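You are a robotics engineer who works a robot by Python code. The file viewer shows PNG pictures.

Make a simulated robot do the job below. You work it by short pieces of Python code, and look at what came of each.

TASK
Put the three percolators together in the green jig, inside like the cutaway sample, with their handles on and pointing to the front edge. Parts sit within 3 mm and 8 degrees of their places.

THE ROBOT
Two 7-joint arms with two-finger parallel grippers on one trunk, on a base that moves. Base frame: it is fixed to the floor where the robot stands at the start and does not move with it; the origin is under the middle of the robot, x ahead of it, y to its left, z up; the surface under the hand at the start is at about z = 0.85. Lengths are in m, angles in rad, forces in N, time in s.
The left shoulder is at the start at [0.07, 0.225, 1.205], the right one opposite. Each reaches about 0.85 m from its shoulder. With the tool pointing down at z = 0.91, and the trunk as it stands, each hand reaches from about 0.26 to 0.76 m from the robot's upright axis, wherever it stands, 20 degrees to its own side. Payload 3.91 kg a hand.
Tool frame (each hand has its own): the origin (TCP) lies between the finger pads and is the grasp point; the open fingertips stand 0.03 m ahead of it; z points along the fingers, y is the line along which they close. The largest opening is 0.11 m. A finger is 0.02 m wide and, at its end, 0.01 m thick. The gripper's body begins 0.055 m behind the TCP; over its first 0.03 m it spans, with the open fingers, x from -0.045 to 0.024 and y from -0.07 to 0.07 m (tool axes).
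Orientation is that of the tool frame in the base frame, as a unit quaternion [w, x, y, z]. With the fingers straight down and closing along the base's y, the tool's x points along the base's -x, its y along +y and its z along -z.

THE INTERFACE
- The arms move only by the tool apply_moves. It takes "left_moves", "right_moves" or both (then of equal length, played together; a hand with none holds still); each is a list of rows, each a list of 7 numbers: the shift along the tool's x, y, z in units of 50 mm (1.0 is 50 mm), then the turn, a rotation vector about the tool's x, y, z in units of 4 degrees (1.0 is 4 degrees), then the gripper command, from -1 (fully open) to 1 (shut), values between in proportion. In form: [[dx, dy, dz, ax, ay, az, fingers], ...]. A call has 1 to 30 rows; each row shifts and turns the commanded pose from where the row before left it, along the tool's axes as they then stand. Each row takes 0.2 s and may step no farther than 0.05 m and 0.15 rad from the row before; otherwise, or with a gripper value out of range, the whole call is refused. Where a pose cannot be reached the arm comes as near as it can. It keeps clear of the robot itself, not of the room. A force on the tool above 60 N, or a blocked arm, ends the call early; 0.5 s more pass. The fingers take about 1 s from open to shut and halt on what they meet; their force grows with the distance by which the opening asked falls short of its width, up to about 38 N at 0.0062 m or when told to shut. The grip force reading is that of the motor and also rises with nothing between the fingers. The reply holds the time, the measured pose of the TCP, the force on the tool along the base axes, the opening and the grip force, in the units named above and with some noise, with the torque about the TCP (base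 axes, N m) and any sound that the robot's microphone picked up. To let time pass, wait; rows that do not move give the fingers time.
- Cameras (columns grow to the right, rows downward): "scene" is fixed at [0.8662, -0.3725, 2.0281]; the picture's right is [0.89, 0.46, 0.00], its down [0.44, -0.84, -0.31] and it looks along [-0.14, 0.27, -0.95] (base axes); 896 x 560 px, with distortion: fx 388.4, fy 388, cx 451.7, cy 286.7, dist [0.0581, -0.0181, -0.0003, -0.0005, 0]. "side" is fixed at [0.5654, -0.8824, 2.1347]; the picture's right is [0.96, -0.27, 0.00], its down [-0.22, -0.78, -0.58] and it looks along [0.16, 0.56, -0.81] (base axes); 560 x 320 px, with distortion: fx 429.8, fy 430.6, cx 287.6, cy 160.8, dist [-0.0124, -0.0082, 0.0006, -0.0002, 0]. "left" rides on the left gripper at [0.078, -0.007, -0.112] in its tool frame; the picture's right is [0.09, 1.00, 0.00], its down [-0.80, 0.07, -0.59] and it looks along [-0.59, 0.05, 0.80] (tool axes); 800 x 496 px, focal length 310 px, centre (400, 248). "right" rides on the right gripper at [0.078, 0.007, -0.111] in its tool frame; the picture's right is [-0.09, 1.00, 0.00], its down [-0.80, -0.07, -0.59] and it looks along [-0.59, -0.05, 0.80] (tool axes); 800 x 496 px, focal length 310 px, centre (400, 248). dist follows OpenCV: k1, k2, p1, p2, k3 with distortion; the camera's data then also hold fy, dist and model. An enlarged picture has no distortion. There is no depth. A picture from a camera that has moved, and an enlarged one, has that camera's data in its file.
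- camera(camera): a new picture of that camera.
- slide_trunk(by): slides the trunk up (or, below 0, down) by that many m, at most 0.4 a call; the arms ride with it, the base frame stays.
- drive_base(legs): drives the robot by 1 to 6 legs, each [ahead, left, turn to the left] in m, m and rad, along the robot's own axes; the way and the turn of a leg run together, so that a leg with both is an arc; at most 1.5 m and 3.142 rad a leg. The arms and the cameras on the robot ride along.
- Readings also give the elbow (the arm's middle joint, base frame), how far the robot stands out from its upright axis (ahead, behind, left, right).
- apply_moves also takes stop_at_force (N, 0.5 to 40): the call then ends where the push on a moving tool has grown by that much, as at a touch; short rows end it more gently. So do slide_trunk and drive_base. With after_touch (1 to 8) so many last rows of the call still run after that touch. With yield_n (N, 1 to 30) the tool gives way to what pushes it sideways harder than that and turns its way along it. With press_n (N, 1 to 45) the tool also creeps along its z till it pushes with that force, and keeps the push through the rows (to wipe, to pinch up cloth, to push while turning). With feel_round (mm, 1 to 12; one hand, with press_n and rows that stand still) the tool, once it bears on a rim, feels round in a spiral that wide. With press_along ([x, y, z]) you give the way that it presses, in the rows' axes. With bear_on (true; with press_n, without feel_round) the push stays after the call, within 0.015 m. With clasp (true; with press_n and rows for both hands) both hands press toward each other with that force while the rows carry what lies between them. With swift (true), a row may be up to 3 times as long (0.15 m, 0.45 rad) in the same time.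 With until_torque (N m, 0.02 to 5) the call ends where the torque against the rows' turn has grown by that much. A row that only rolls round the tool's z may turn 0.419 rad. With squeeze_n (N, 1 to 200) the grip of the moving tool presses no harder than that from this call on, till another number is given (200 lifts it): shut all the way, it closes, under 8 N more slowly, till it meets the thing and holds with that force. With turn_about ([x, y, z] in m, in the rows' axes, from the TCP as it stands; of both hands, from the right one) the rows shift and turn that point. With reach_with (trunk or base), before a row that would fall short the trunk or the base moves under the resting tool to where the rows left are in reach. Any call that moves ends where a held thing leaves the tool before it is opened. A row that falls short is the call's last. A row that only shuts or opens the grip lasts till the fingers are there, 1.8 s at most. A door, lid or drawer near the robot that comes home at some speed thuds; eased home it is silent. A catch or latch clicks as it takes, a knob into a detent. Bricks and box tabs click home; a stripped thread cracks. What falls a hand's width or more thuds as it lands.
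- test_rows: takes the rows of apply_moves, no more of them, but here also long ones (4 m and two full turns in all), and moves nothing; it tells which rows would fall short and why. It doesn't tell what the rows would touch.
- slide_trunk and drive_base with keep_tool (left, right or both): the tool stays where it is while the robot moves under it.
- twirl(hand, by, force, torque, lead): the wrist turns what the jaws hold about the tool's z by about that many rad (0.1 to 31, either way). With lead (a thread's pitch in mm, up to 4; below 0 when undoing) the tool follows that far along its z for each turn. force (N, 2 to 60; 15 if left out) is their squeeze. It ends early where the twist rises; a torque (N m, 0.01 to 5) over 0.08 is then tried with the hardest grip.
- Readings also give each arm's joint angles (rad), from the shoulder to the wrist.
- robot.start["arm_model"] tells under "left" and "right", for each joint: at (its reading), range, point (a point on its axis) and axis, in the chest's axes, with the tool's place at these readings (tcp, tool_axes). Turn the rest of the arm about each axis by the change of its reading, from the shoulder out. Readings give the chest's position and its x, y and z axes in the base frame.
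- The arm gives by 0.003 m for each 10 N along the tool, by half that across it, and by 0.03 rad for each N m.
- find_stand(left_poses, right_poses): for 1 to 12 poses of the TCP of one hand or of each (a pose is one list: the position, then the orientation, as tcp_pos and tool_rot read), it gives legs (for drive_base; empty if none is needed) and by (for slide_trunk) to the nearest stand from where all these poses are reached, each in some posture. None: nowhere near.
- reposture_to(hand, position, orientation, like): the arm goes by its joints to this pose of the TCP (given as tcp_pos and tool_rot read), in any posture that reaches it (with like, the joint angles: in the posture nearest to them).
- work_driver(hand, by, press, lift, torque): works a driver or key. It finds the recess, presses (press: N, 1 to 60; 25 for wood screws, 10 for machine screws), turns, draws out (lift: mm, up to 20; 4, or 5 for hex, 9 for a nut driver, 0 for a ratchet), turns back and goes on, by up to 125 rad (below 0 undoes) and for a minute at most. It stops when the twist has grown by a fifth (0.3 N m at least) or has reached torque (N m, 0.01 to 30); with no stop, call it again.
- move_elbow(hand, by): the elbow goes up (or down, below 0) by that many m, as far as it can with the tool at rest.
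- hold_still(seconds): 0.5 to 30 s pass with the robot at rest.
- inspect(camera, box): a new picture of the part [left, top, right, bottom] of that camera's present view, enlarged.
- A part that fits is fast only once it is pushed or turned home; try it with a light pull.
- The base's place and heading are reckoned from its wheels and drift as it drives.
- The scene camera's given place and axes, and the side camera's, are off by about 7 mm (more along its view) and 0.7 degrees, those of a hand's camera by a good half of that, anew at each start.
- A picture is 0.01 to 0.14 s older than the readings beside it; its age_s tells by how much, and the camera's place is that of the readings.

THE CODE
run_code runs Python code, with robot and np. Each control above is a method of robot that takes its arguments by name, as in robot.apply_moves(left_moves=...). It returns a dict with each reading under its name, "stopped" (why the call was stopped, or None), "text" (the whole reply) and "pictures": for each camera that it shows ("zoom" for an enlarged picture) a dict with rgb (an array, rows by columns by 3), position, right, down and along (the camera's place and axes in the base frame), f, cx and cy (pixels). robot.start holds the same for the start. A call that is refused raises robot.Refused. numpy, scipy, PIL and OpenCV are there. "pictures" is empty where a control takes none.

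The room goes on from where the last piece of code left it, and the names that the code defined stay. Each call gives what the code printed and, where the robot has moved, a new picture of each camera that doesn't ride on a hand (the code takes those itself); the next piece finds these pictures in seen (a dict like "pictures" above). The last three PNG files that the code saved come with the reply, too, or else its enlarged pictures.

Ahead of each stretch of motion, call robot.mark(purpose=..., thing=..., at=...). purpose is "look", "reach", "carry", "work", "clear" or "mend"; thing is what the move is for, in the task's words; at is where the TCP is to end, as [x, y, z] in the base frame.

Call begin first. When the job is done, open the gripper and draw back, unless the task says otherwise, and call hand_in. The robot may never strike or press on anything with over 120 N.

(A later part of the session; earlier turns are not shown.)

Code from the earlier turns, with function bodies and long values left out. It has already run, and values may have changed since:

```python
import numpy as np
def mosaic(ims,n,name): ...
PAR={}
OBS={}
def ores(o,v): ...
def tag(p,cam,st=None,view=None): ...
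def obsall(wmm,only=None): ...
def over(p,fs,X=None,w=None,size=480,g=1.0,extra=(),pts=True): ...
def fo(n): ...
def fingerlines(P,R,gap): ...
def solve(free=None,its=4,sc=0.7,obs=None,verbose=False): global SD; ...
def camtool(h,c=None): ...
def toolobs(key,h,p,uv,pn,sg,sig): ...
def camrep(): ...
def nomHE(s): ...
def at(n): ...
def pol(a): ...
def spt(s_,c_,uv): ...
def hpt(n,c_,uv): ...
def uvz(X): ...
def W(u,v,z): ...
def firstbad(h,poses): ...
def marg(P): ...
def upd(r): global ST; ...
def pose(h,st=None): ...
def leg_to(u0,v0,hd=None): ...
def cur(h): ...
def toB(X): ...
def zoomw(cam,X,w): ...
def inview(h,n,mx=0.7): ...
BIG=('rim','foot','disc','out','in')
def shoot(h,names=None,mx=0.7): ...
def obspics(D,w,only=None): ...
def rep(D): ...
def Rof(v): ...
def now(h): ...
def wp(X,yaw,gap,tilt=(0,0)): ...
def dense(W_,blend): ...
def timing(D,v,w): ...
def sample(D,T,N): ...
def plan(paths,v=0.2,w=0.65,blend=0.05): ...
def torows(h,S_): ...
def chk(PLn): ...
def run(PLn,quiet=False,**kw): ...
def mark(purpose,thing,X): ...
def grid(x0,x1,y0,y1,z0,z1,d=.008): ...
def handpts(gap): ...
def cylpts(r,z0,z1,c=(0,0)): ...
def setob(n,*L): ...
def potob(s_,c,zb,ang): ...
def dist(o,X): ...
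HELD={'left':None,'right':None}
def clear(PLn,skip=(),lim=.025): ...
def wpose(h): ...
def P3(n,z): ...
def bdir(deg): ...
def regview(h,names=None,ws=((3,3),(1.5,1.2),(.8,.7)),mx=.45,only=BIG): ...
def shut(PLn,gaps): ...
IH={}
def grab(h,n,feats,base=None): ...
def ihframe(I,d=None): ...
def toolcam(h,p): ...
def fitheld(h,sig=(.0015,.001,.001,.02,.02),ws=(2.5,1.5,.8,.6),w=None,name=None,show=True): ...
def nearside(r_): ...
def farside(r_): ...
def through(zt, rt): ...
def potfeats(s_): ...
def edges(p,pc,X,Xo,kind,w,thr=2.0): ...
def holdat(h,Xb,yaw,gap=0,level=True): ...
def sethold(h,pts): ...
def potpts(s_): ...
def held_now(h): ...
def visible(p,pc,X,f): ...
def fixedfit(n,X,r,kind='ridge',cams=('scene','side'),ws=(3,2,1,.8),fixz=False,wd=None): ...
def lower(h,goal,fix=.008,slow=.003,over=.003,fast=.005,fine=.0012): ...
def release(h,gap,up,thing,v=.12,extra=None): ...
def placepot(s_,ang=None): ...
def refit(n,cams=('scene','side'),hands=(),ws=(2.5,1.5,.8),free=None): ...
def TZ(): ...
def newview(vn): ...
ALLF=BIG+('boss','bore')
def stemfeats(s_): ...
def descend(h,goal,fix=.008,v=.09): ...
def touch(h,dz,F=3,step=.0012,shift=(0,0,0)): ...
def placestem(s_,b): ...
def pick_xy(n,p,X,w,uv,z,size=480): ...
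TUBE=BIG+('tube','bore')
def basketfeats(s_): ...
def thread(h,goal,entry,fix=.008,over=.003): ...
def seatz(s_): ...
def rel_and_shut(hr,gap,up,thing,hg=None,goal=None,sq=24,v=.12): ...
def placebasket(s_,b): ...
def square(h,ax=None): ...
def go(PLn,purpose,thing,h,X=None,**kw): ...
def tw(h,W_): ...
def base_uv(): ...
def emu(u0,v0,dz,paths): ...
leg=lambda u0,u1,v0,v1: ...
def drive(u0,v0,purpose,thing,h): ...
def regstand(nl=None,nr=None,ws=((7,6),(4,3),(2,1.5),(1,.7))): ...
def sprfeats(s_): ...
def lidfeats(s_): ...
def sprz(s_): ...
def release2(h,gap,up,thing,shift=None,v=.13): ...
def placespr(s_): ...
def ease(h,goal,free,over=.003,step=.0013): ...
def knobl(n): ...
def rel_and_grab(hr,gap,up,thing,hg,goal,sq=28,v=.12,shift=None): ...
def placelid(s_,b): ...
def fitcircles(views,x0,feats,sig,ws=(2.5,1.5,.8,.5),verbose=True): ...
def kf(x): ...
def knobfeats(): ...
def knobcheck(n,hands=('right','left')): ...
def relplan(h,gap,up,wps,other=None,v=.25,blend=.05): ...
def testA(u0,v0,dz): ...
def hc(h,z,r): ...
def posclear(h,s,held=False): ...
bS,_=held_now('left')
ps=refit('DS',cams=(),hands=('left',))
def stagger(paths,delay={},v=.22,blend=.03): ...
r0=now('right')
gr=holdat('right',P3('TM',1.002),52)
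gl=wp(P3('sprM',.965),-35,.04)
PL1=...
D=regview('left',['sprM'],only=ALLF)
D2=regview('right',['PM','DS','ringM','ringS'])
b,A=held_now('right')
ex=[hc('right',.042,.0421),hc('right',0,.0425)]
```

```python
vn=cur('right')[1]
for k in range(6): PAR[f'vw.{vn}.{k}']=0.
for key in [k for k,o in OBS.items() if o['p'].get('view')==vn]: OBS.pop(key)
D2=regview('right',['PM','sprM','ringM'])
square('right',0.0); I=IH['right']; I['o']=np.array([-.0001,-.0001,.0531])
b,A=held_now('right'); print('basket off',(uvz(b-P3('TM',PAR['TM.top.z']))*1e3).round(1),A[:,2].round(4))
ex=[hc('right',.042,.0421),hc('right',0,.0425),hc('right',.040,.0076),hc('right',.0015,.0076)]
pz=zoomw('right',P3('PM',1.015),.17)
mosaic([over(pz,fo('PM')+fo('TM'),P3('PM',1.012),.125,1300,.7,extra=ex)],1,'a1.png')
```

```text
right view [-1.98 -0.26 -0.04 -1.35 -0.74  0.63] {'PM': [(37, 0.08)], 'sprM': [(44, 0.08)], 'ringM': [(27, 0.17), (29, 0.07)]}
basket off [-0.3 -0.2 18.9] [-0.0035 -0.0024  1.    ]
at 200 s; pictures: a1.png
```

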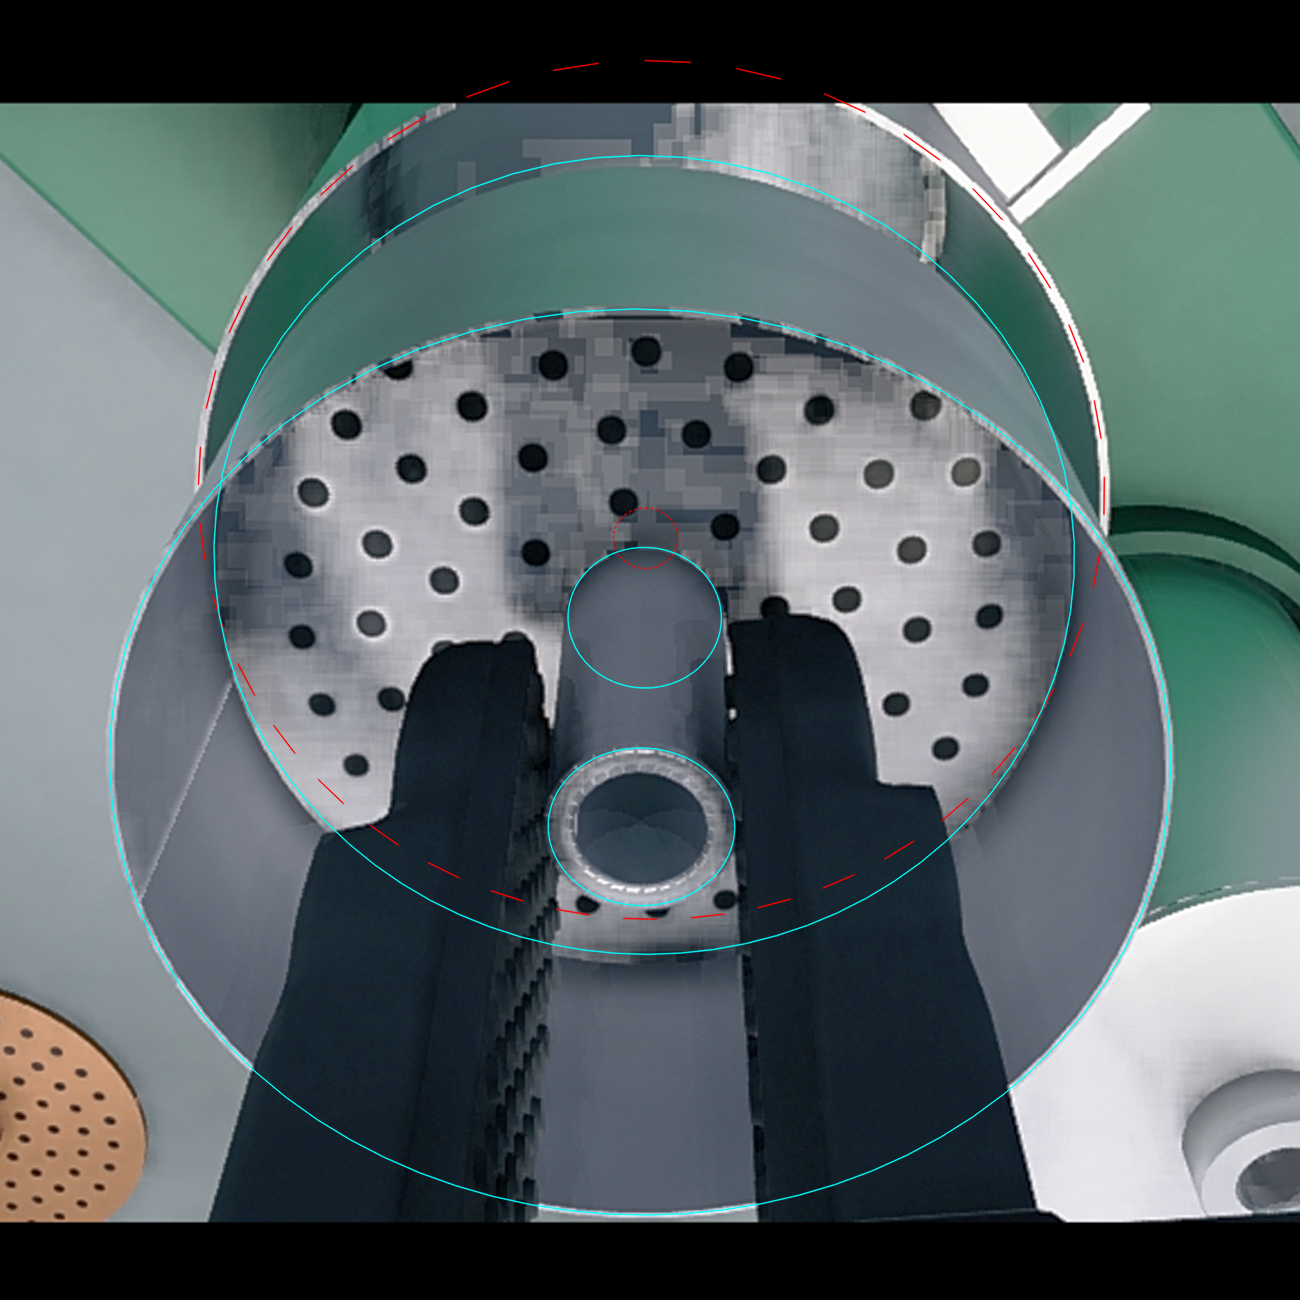

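```python
ps=refit('DS',cams=(),hands=('right',)); print('lid-pot',(uvz(P3('DS',0)-P3('PS',0))*1e3).round(1),PAR['DS.disc.z']-PAR['PS.rim.z'],PAR['DS.boss.z']-PAR['PS.rim.z'])
gr=holdat('right',P3('TM',seatz('M')),52)
PL1=thread('right',gr,entry=.0189,fix=.008,over=.003); print(len(PL1['right'])); clear(PL1,skip=('PM','jig'))
r=go(PL1,'carry','middle basket','right',X=gr,stop_at_force=4)
D2=regview('right',['PM','sprM','ringM'])
b,A=held_now('right'); print('basket off',(uvz(b-P3('PM',seatz('M')))*1e3).round(1),A[:,2].round(4))
ex=[hc('right',.042,.0421),hc('right',.040,.0076)]
mosaic([over(zoomw('right',P3('PM',.98),.16),fo('PM')+fo('TM'),P3('PM',.98),.125,900,.7,extra=ex)],1,'a1.png')
```

```text
DS [0.5197 0.0194 0.9732] [('right', 23, 0.21)]
lid-pot [0.8 0.6 0. ] 0.002964123322487855 0.01562141511264703
26
right near: {}
hand-hand 0.119
right uvz [ 0.5192 -0.11    0.9805] err mm [0.6 1.  4.2] deg [-0.04 -0.21  0.4 ] gap 0.0152 grip 24.9 F [0.1, -0.2, -0.9] q [1.717, 0.073, -2.04, 1.951, -1.093, -0.024, 2.496]
t 205.4 stopped stopped in row 22 (right hand): the force on the tool changed by as much as was asked; the commanded pose now lies on the row's line, as far along as the tool got ["right joints allow a turn about the tool's z of: [0.524, -3.665]", "stopped in row 22 (right hand): the force on the tool changed by as much as was asked; the commanded pose now lies on the row's line, as far along as the tool got"] chest z 1.3428
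right view [-0.21 -0.55  0.8  -1.22 -1.06 -0.75] {'PM': [(33, 0.14)], 'sprM': [], 'ringM': [(28, 0.09), (32, 0.1)]}
basket off [1.4 0.6 0.3] [0.0053 0.0031 1.    ]
at 205 s; pictures: scene, side, a1.png
```

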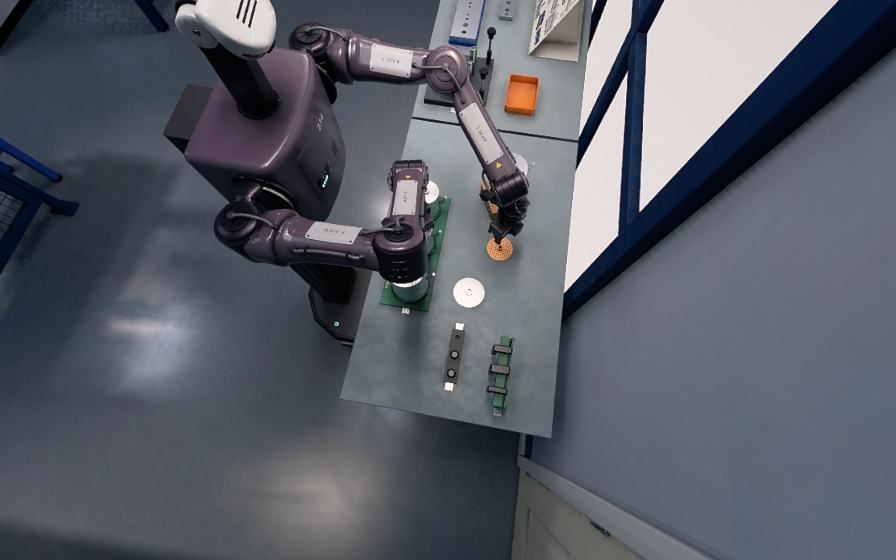

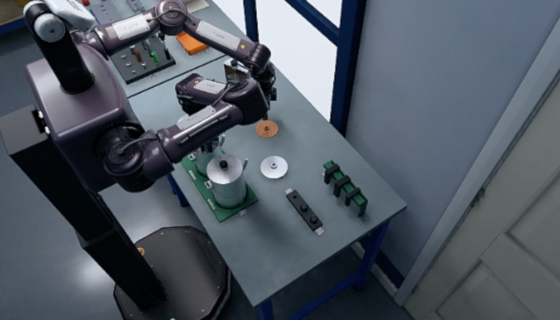

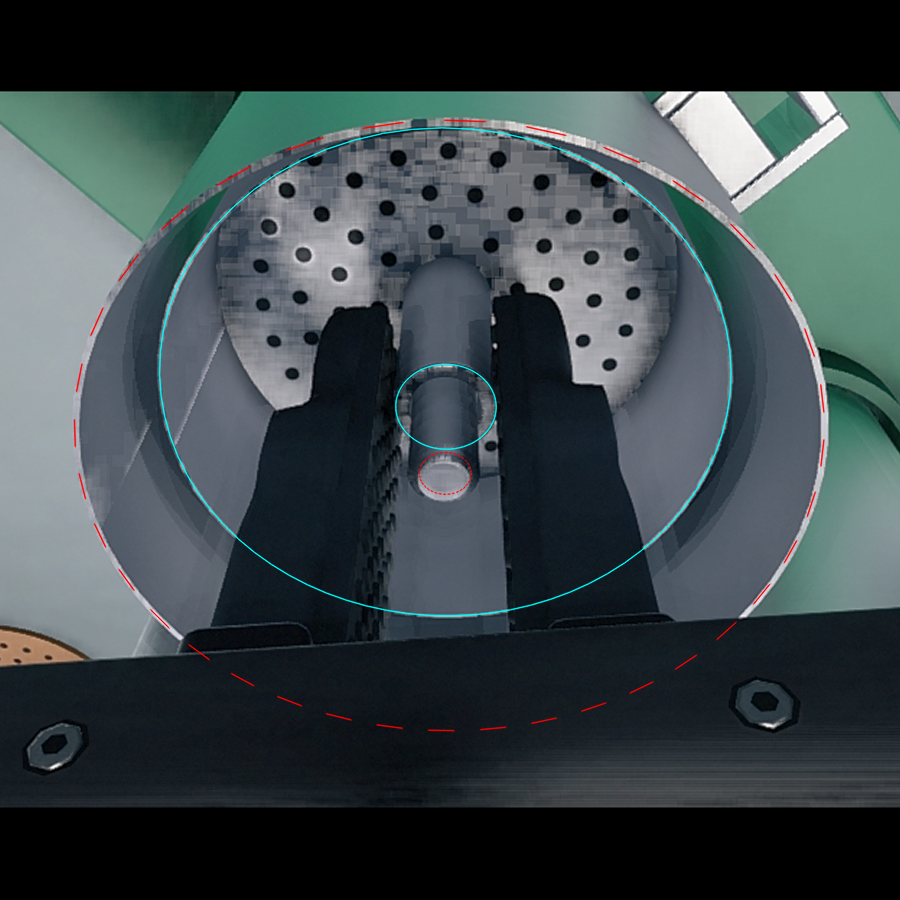

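```python
def rel_and_grab2(hr,gap,up,thing,hg,goal,shift,sq=28,v=.12):
    s0=now(hr); pre=[]
    for t in(.6,1,1): s=s0.copy(); s[:3]+=t*np.array(shift); pre.append(s)
    s1=pre[-1].copy(); s1[6]=gap; N=max(5,int(np.ceil(up/v/.2+2.5))); k=np.arange(N)+.5; sp=np.minimum(1,np.minimum(k/2.0,(N-k)/3.0)); t=np.cumsum(sp)/sp.sum(); Sr=np.tile(s1,(N,1)); Sr[:,2]+=up*t
    l0=now(hg); Sl=l0+(goal-l0)*t[:,None]; Sl[:,:2]=l0[:2]+(goal-l0)[:2]*np.minimum(1,t*1.6)[:,None]; l1=goal.copy(); l1[6]=0
    mark('clear',thing,Sr[-1]); HELD[hr]=None
    return run({hr:np.vstack(pre+[s1,Sr,Sr[-1]]),hg:np.vstack([l0]*4+[Sl,l1])},squeeze_n=sq)
bB,_=held_now('right'); sh=W(-.0011,-.0005,0)
D=regview('left',['sprM'],only=ALLF)
gl=wp(P3('sprM',PAR['spr.z']+.0335),-35,.04); print((uvz(now('left')[:3]-gl[:3])*1e3).round(1))
r=rel_and_grab2('right',.027,.065,'middle basket','left',gl,sh); placebasket('M',bB+sh)
D=regview('left',['sprM'],only=ALLF); grab('left','sprM',sprfeats('M')); print((IH['left']['o']*1e3).round(1),IH['left']['A'][:,2].round(4))
D2=regview('right',['PM','ringM','ringS'])
ps=refit('BM',cams=(),hands=('right',),free=lambda k:k in('BM.x','BM.y','BM.rim.z')); print('basket-pot',(uvz(P3('BM',0)-P3('PM',0))*1e3).round(1),PAR['BM.rim.z']-sprz('M'))
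pz=zoomw('right',P3('TM',PAR['TM.top.z']),.05)
mosaic([over(ps[0],fo('BM')+fo('PM')+fo('TM'),P3('PM',.98),.125,600,.7),over(pz,fo('TM'),P3('TM',PAR['TM.top.z']),.03,600,.7),over(D['sprM'],fo('sprM'),None,None,600,.7)],3,'a1.png')
```

```text
left view [ 1.14 -0.41 -0.13  0.35  0.7   0.32] {'sprM': [(74, 0.16), (35, 1.12), (51, 0.3)]}
[-0.2  0.7 78.3]
right uvz [ 0.5159 -0.11    1.046 ] err mm [-2.5  0.6  1.4] deg [-0.    0.06  0.04] gap 0.027 grip 0.0 F [0.0, 0.4, -0.2] q [1.829, 0.134, -1.899, 2.046, -1.197, 0.099, 2.546]
left uvz [ 0.7806 -0.0751  0.8859] err mm [ 0.3 -0.8 -0.7] deg [ 0.11 -0.05  0.28] gap 0.0167 grip 22.9 F [0.1, -0.6, 0.7] q [1.429, -0.028, -2.196, 0.784, -1.007, 0.314, 1.916]
t 210.8 stopped None ["left joints allow a turn about the tool's z of: [5.236, -3.491]", "right joints allow a turn about the tool's z of: [0.524, -4.887]"] chest z 1.3428
left view [ 0.46  0.52 -0.51  0.18  0.37  0.19] {'sprM': [(53, 0.15), (28, 1.32), (24, 0.38)]}
[ 0.6 -0.  36. ] [ 0.0045 -0.0019 -1.    ]
right view [-2.65 -0.44  0.52 -0.43 -0.68  0.43] {'PM': [(61, 0.18)], 'ringM': [(28, 0.21), (30, 0.09)], 'ringS': [(13, 0.07), (19, 0.08)]}
BM [ 0.5184 -0.1108  0.9679] [('right', 57, 0.32)]
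basket-pot [ 0.4 -0.   0. ] -0.0002545473164384804
at 211 s; pictures: scene, side, a1.png
```

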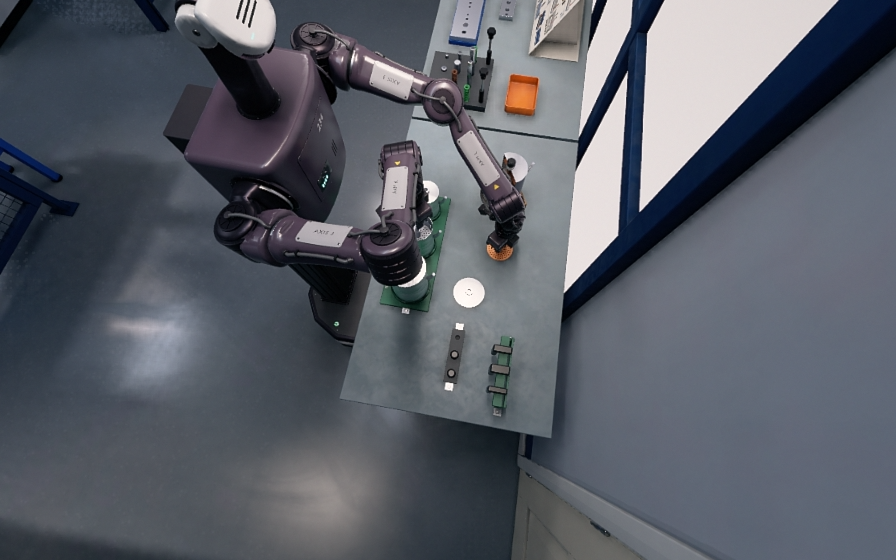

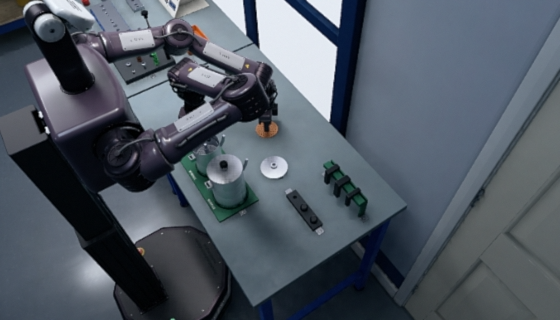

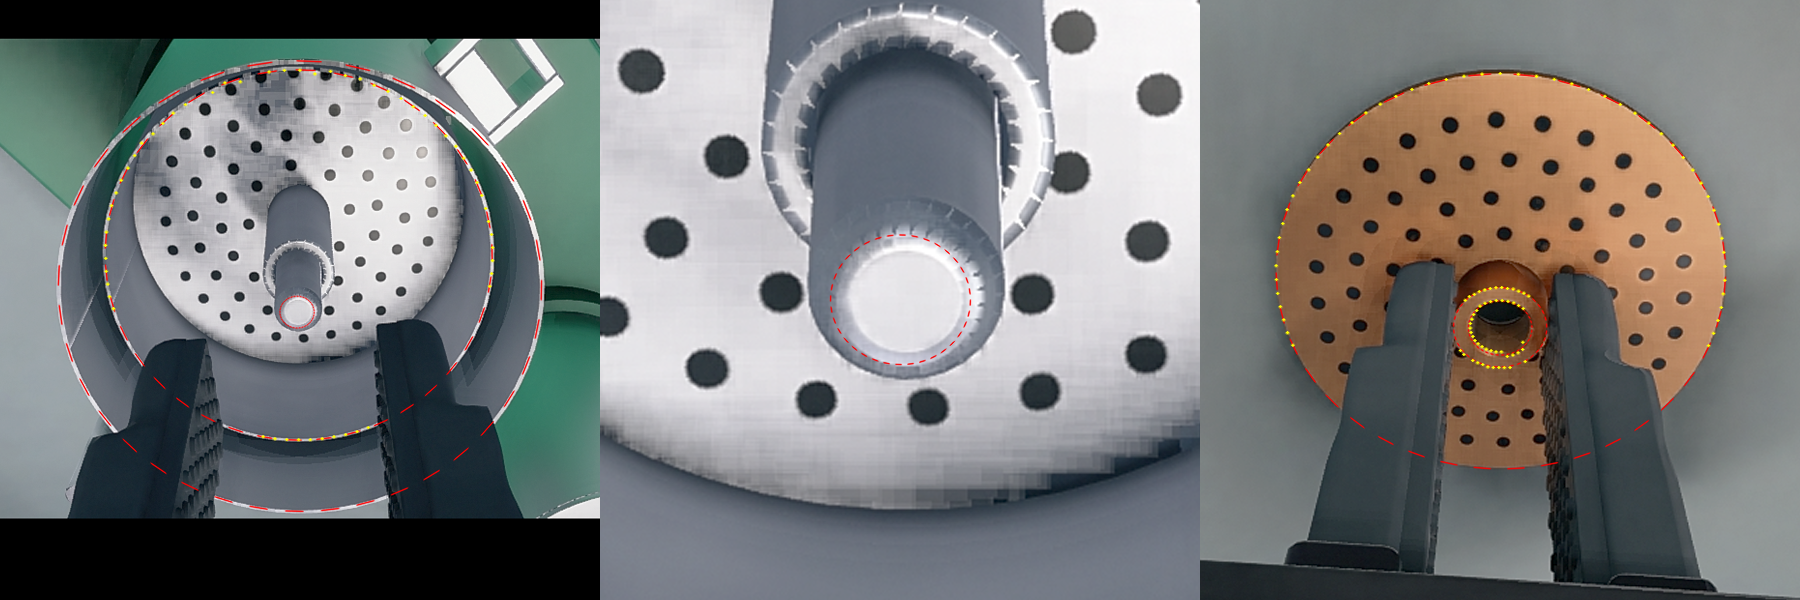

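```python
d=W(-.00024,.00019,0); PAR['TM.x']+=d[0]; PAR['TM.y']+=d[1]
sethold('left',cylpts(.0425,0,.003))
l0=now('left'); gl=holdat('left',P3('TM',1.001),-68); gr=wp(P3('lidM',.965),60,.046)
PL1=stagger({'left':[l0+np.r_[0,0,.06,0,0,0,0],wp(W(.71,-.02,1.055),-45,0),wp(W(.60,-.03,1.062),-58,0),wp(W(.53,-.1,1.058),-67,0),gl],'right':[wp(W(.56,-.14,1.085),54,.035),wp(W(.70,-.245,1.075),60,.046),gr]},v={'right':.24,'left':.19},blend=.04)
clear(PL1,lim=.035); chk(PL1)
```

```text
left near: {'hand-table': '6mm@0', 'held-table': '-0mm@0', 'hand-sample': '34mm@5', 'held-PM': '11mm@14', 'hand-PM': '17mm@14'}
right near: {'hand-PM': '25mm@0'}
hand-hand 0.093
{'left': 14, 'right': 14} every row is in reach
at 211 s; pictures: scene, side
```

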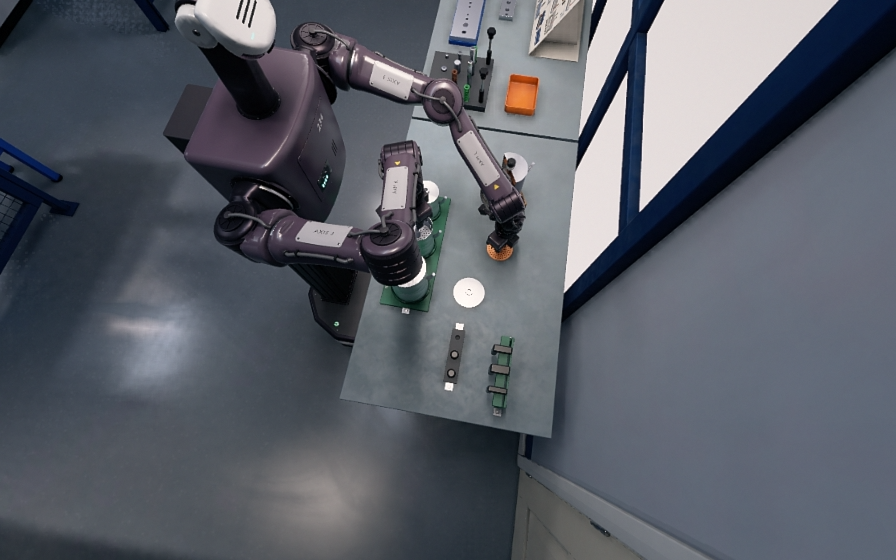

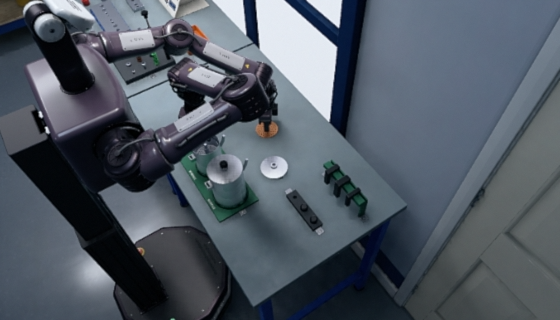

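```python
r=go(PL1,'carry','middle spreader','left')
D=regview('left',['PM','ringM','ringL','DL']); D2=regview('right',['lidM'],only=ALLF)
fitheld('left',sig=(.001,.001,.0005,.004,.004),show=False)
b,A=held_now('left'); print('spr off',(uvz(b-P3('TM',PAR['TM.top.z']))*1e3).round(1),A[:,2].round(4),(uvz(P3('TM',0)-P3('PM',0))*1e3).round(1))
ex=[hc('left',.0025,.0424),hc('left',.0126,.0058),hc('left',0.0025,.0085)]
mosaic([over(zoomw('left',P3('PM',.99),.16),fo('PM')+fo('TM'),P3('PM',.995),.125,900,.7,extra=ex),over(D2['lidM'],fo('lidM'),None,None,900,.7)],2,'a1.png')
```

```text
left uvz [ 0.5159 -0.112   1.0351] err mm [-2.9 -0.5 -1.9] deg [-0.3   0.01 -0.18] gap 0.0167 grip 22.6 F [-0.4, -0.2, 0.6] q [1.801, 0.248, -1.93, 2.124, -1.201, 0.031, 2.227]
right uvz [ 0.705  -0.2428  0.9658] err mm [0.5 2.  0.8] deg [ 0.11 -0.04 -0.22] gap 0.0465 grip 0.0 F [-0.2, 0.2, 0.1] q [1.731, 0.349, -2.199, 1.529, -1.002, 0.166, 1.696]
t 214.1 stopped None ["left joints allow a turn about the tool's z of: [5.411, -0.698]", "right joints allow a turn about the tool's z of: [1.396, -4.887]"] chest z 1.3453
left view [ 2.    0.86 -0.56 -1.05  0.59  0.  ] {'PM': [(48, 0.34)], 'ringM': [(28, 0.24), (35, 0.11)], 'ringL': [(12, 0.18), (13, 0.14)], 'DL': []}
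right view [-0.06  0.18 -0.27  1.19  0.01  0.01] {'lidM': [(78, 0.54), (36, 0.2), (60, 0.3)]}
left sprM base in tool mm [ 0.7 -0.  36.7] axis [ 0.0051 -0.0015 -1.    ] chg [ 0.2  0.   0.7  0.4 -0.6] sd [0.1 0.  0.1 3.1 3.8] [(69, 1.11), (23, 0.44)]
spr off [-0.8  0.1 14.5] [-0.0043  0.0009  1.    ] [ 0.5 -0.   0. ]
at 214 s; pictures: scene, side, a1.png
```

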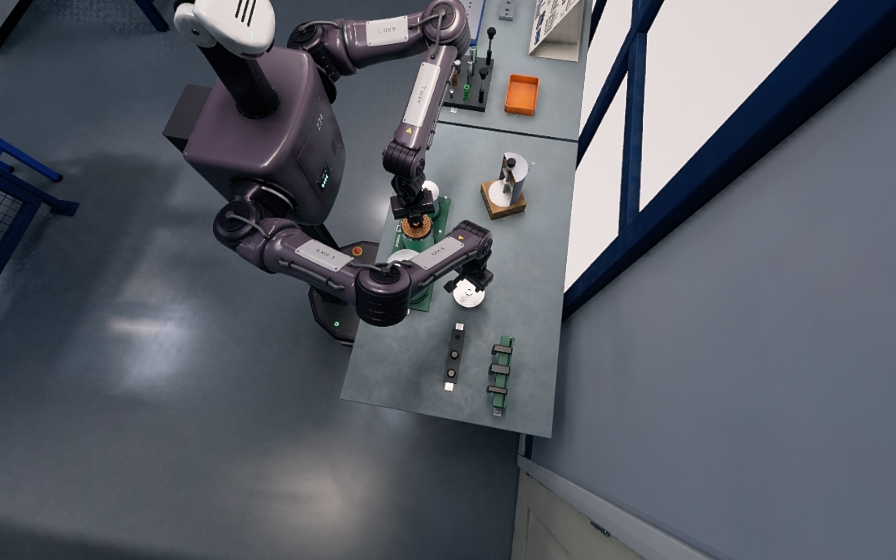

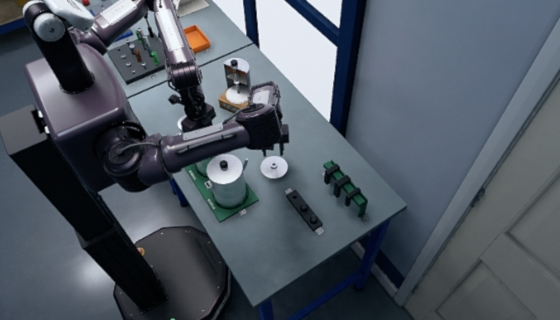

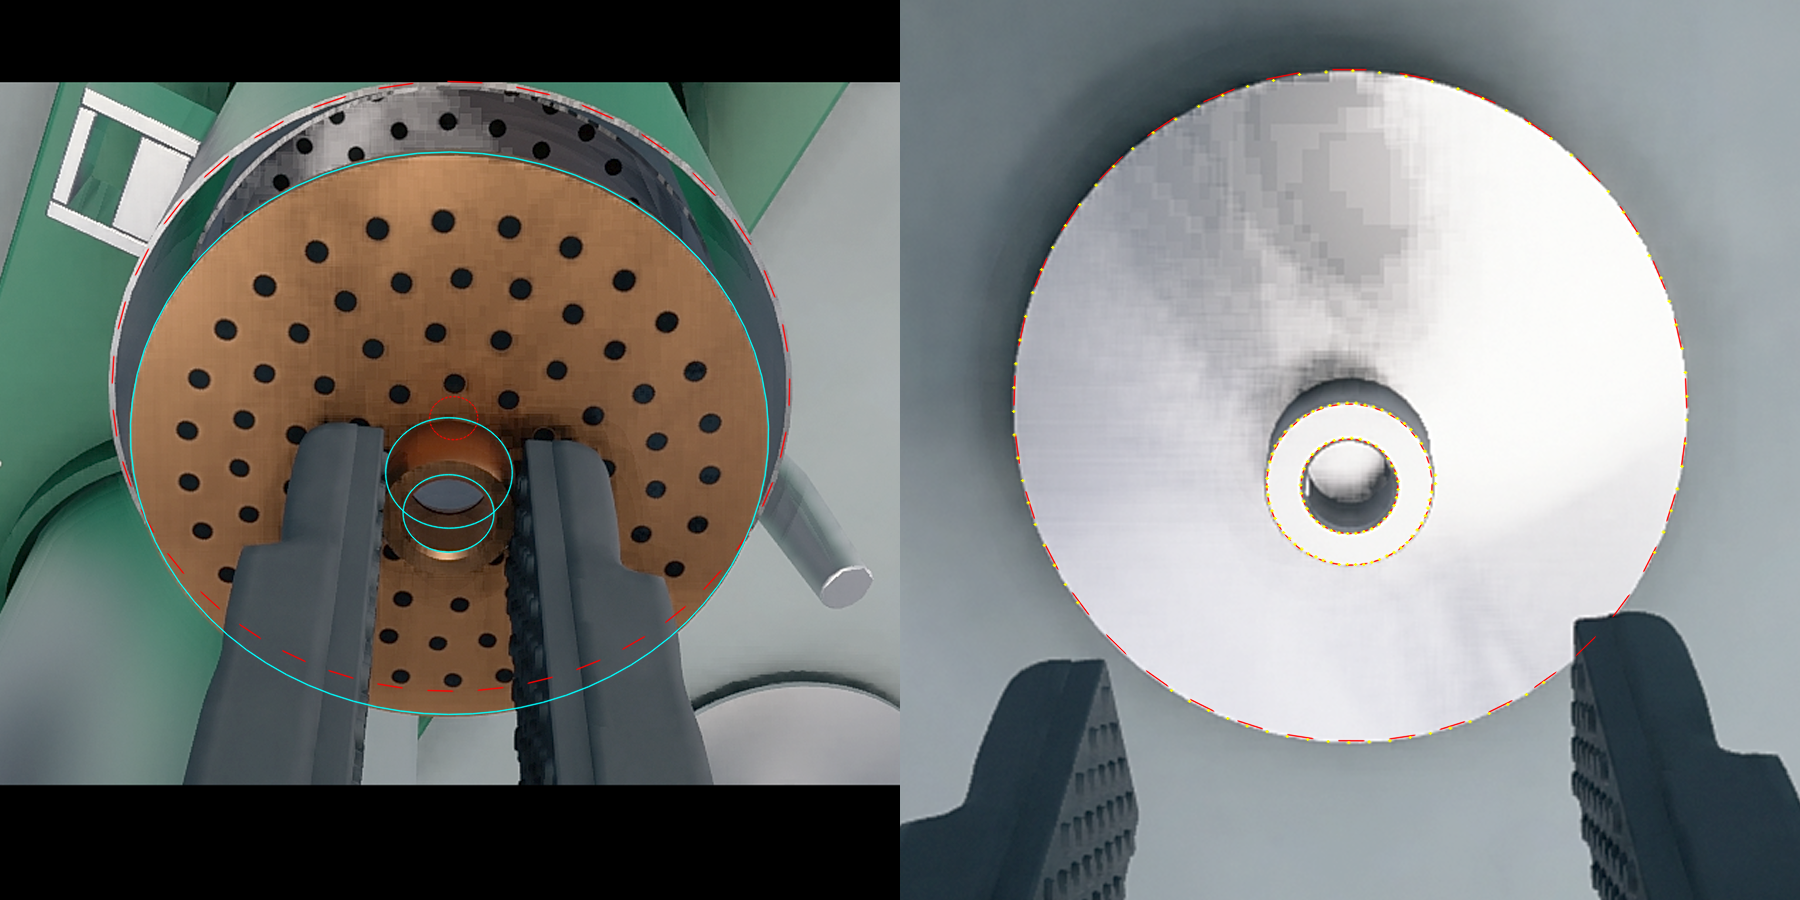

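```python
IH['left']['d'][2]-=.0004
gl=holdat('left',P3('TM',sprz('M'))+W(-.0003,0,0),-68)
PL1=thread('left',gl,entry=.0147,fix=.007,over=.003); print(len(PL1['left']))
r=go(PL1,'carry','middle spreader','left',X=gl,stop_at_force=4)
D=regview('left',['PM','ringM','ringL'])
b,A=held_now('left'); print('spr off',(uvz(b-P3('PM',sprz('M')))*1e3).round(1),A[:,2].round(4))
ex=[hc('left',.0025,.0424),hc('left',.0126,.0058)]
mosaic([over(zoomw('left',P3('PM',.98),.16),fo('PM')+fo('TM'),P3('PM',.98),.125,900,.7,extra=ex)],1,'a1.png')
```

```text
17
left uvz [ 0.5178 -0.1116  1.0041] err mm [-0.8  0.   2.6] deg [ 0.24 -0.09 -0.05] gap 0.0167 grip 22.9 F [0.1, 0.1, 0.1] q [1.733, 0.23, -1.986, 2.079, -1.166, -0.042, 2.201]
t 217.9 stopped stopped in row 17 (left hand): the force on the tool changed by as much as was asked; the commanded pose now lies on the row's line, as far along as the tool got ["left joints allow a turn about the tool's z of: [5.411, -0.873]", "stopped in row 17 (left hand): the force on the tool changed by as much as was asked; the commanded pose now lies on the row's line, as far along as the tool got"] chest z 1.3453
left view [ 1.14  0.21 -0.57 -0.3   0.58  0.92] {'PM': [(41, 0.37)], 'ringM': [(32, 0.24), (35, 0.11)], 'ringL': [(10, 0.31), (9, 0.09)]}
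spr off [0.5 0.6 0.2] [-0.0017  0.0011  1.    ]
at 218 s; pictures: scene, side, a1.png
```

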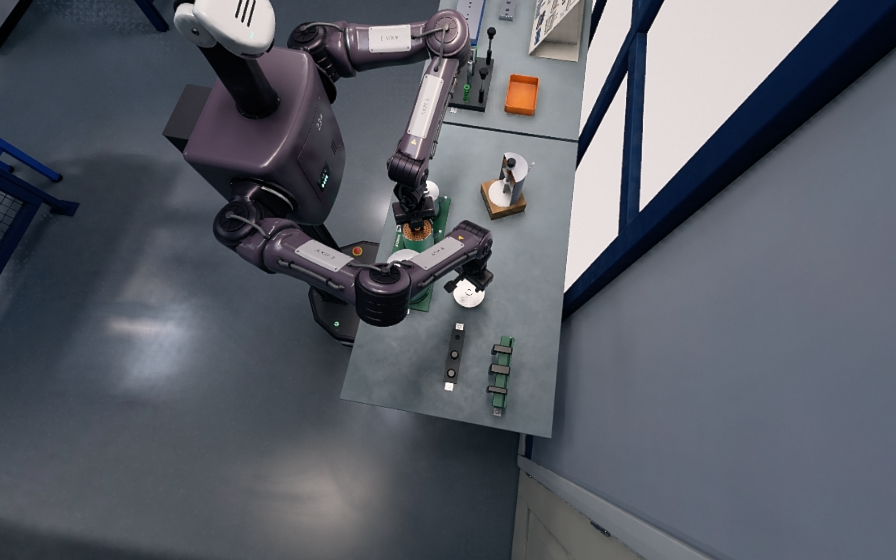

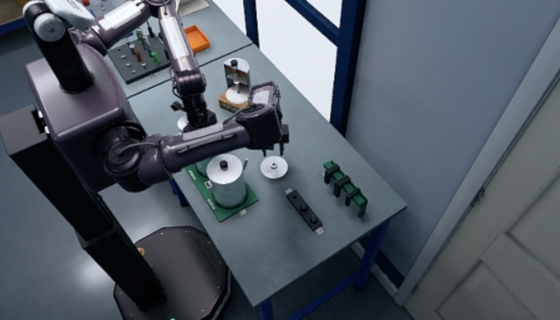

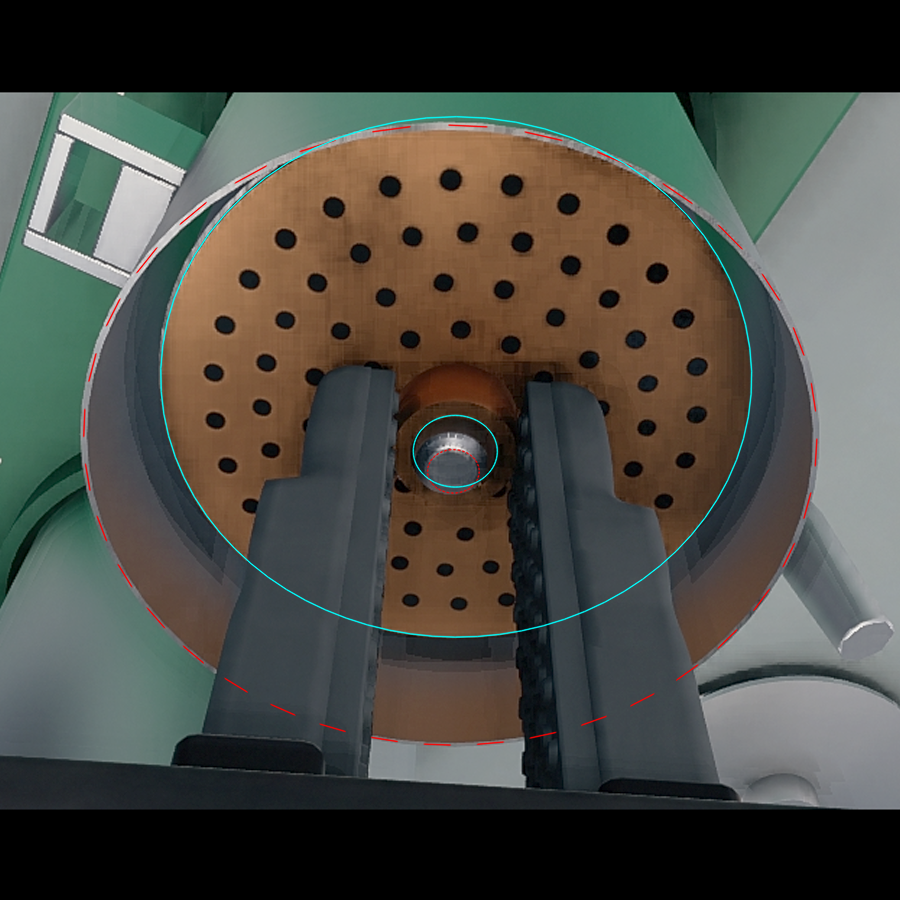

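```python
D2=regview('right',['lidM'],only=ALLF)
gr=wp(P3('lidM',PAR['lidb.z']+.022),60,.046); print((uvz(now('right')[:3]-gr[:3])*1e3).round(1))
r=rel_and_grab('left',.03,.05,'middle spreader','right',gr,sq=28); placespr('M')
D2=regview('right',['lidM'],only=ALLF); grab('right','lidM',lidfeats('M')); print((IH['right']['o']*1e3).round(1),IH['right']['A'][:,2].round(4))
D=regview('left',['PM','ringM','ringL'])
ps=refit('SM',cams=(),hands=('left',),free=lambda k:k in('SM.x','SM.y')); print('spr-pot',(uvz(P3('SM',0)-P3('PM',0))*1e3).round(1))
mosaic([over(ps[0],fo('SM')+fo('PM')+fo('TM'),P3('PM',.98),.125,800,.7),over(D2['lidM'],fo('lidM'),None,None,800,.7)],2,'a1.png')
```

```text
right view [-0.06  0.26 -0.32  1.17 -0.06 -0.04] {'lidM': [(78, 0.53), (36, 0.22), (61, 0.33)]}
[ 0.5  1.6 70.7]
left uvz [ 0.5161 -0.1118  1.0526] err mm [-2.7 -0.8 -2.1] deg [ 0.01 -0.06 -0.01] gap 0.0303 grip 0.0 F [-0.2, 0.1, 0.0] q [1.817, 0.267, -1.88, 2.142, -1.243, 0.072, 2.243]
right uvz [ 0.7046 -0.245   0.8963] err mm [ 0.  -0.3  1. ] deg [0.17 0.18 0.  ] gap 0.0234 grip 24.8 F [0.1, -0.1, -0.5] q [1.569, 0.302, -2.232, 1.386, -0.915, 0.108, 1.639]
t 222.1 stopped None ["left joints allow a turn about the tool's z of: [5.585, -0.698]", "right joints allow a turn about the tool's z of: [1.571, -4.712]"] chest z 1.3453
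right view [0.43 0.21 0.92 0.59 0.21 0.09] {'lidM': [(57, 0.54), (23, 0.28), (23, 0.37)]}
[ 0.6 -0.3 45. ] [-0.0024  0.001  -1.    ]
left view [ 1.53  0.98 -0.74  0.6   0.4   0.33] {'PM': [(58, 0.16)], 'ringM': [(29, 0.19), (35, 0.1)], 'ringL': [(13, 0.08), (13, 0.08)]}
SM [ 0.5179 -0.1109  0.9707] [('left', 55, 0.29), ('left', 61, 1.38)]
spr-pot [-0.1 -0.1  0. ]
at 222 s; pictures: scene, side, a1.png
```

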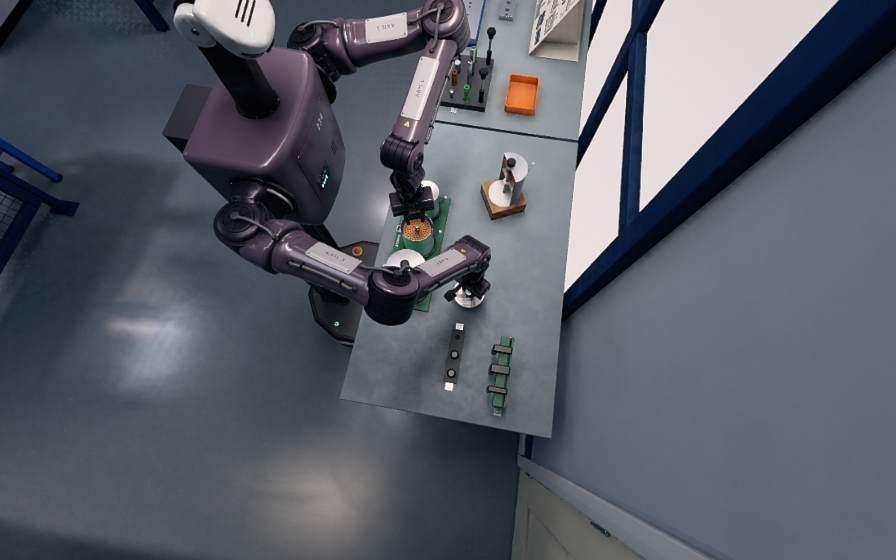

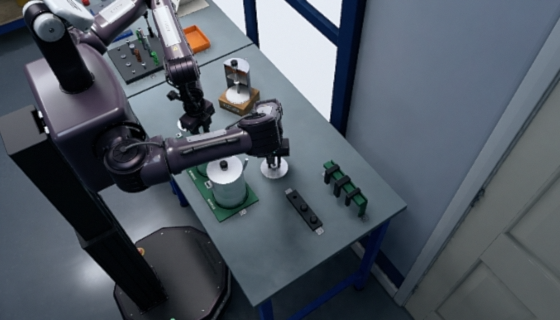

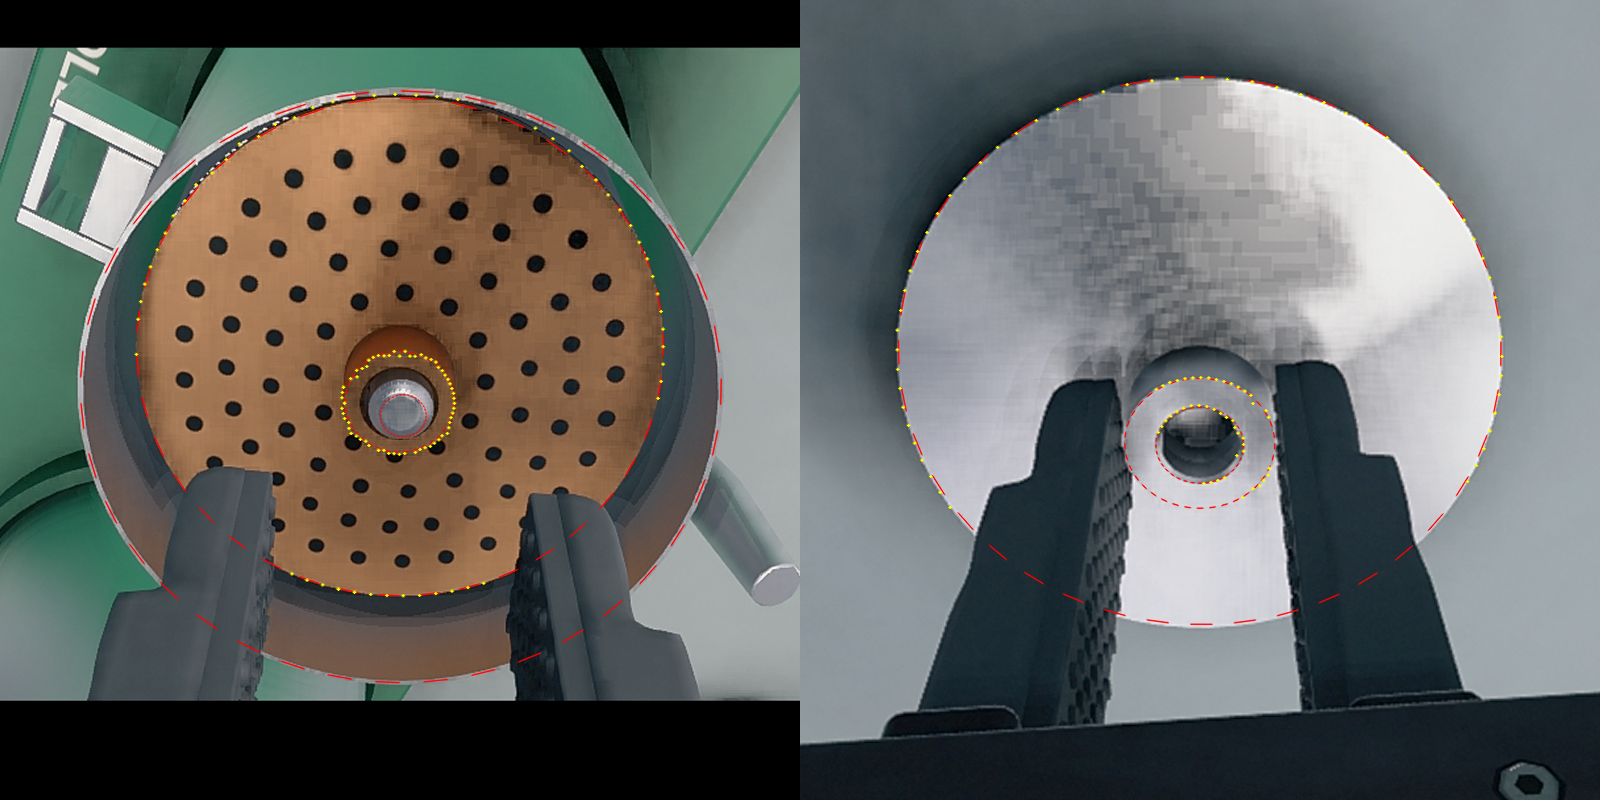

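```python
SV={'M':zoomw('left',W(.459,-.111,.956),.05)}
sethold('right',cylpts(.0495,0,.008))
RS={'S':.040,'M':.048,'L':.056}
def sockc(s_): return P3('P'+s_,PAR[f'P{s_}.rim.z']-.034)+W(-(RS[s_]+.0111),0,0)
def seefrom(s,pts):
    R=Rof(s); Rc,tc=camtool('left'); pos=s[:3]+R@tc; Rw=R@Rc; out=[]
    for X in pts:
        d=Rw.T@(X-pos); out.append((int(400+310*d[0]/d[2]),int(248+310*d[1]/d[2]),int(np.degrees(np.arccos((pos-X)[2]/np.linalg.norm(pos-X))))))
    return uvz(pos).round(3),out
pts=[sockc(s) for s in 'SML']+[P3('DS',.99),P3('PM',1.01)]
for (u,v,z,yaw,t) in [(.49,.2,1.08,-37,0),(.48,.2,1.03,-50,25),(.47,.2,1.0,-55,35),(.47,.22,1.0,-60,40),(.47,.22,1.03,-60,30),(.46,.22,.98,-60,45)]:
    s=wp(W(u,v,z),yaw,.03,(-np.radians(t)*W(1,0,0))[:2])
    print((u,v,z,yaw,t),seefrom(s,pts),tw('left',[wp(W(.51,.05,1.08),-62,.03),s])[:110])
```

```text
(0.49, 0.2, 1.08, -37, 0) (array([0.417, 0.246, 1.193]), [(232, 227, 42), (133, 286, 56), (41, 344, 66), (252, 298, 50), (152, 360, 63)]) left hand would fall short: row 2 (row 2: joint 3, 5 at its end (1 is at the shoulder); short by 0.03 m and 0.
(0.48, 0.2, 1.03, -50, 25) (array([0.42 , 0.303, 1.106]), [(307, 220, 59), (251, 260, 70), (213, 289, 76), (325, 290, 68), (269, 320, 77)]) every row is in reach
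(0.47, 0.2, 1.0, -55, 35) (array([0.415, 0.319, 1.054]), [(329, 227, 68), (284, 257, 77), (256, 277, 82), (348, 297, 78), (303, 313, 84)]) every row is in reach
(0.47, 0.22, 1.0, -60, 40) (array([0.421, 0.347, 1.041]), [(340, 221, 72), (305, 248, 79), (283, 266, 83), (361, 286, 81), (325, 300, 86)]) every row is in reach
(0.47, 0.22, 1.03, -60, 30) (array([0.421, 0.338, 1.092]), [(334, 229, 64), (294, 266, 73), (268, 293, 78), (357, 291, 72), (316, 318, 79)]) every row is in reach
(0.46, 0.22, 0.98, -60, 45) (array([0.411, 0.35 , 1.009]), [(348, 227, 77), (314, 246, 83), (294, 258, 86), (367, 292, 86), (334, 297, 90)]) every row is in reach
at 222 s; pictures: scene, side, 987_zoom.png
```

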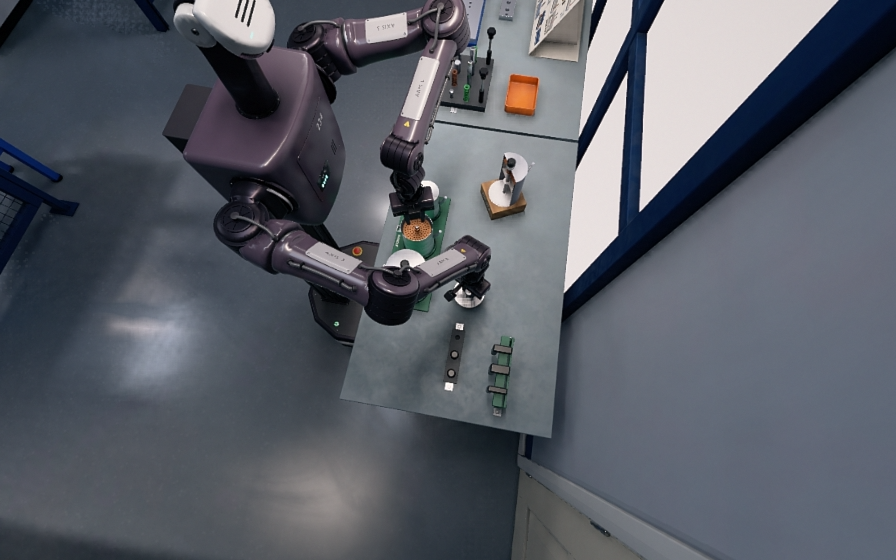

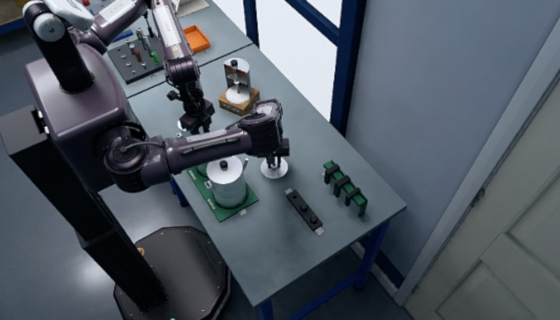

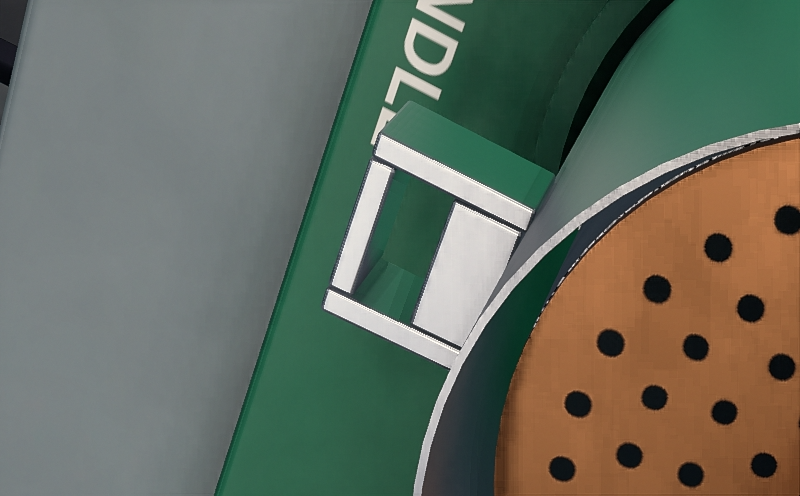

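```python
park=wp(W(.48,.205,1.015),-47,.03,(-np.radians(32)*W(1,0,0))[:2]); print(seefrom(park,pts))
r0=now('right'); gr=holdat('right',P3('PM',PAR['PM.rim.z']+.010),62)
PL1=stagger({'left':[wp(W(.505,.03,1.07),-60,.03,(-np.radians(10)*W(1,0,0))[:2]),park],'right':[r0+np.r_[0,0,.09,0,0,0,0],wp(W(.675,-.18,1.07),61,0),wp(W(.535,-.115,1.065),62,0),gr]},v={'right':.21,'left':.2},blend=.04)
clear(PL1,lim=.035); chk(PL1)
```

```text
(array([0.416, 0.314, 1.08 ]), [(308, 209, 64), (254, 239, 73), (219, 261, 79), (321, 281, 73), (268, 299, 80)])
left near: {'hand-PM': '33mm@0'}
right near: {'hand-table': '15mm@0', 'hand-PL': '34mm@0', 'held-table': '-0mm@0', 'held-PM': '10mm@12', 'held-PL': '31mm@8', 'held-DL': '27mm@9', 'hand-PM': '25mm@12'}
hand-hand 0.142
{'left': 12, 'right': 12} every row is in reach
at 222 s; pictures: scene, side
```

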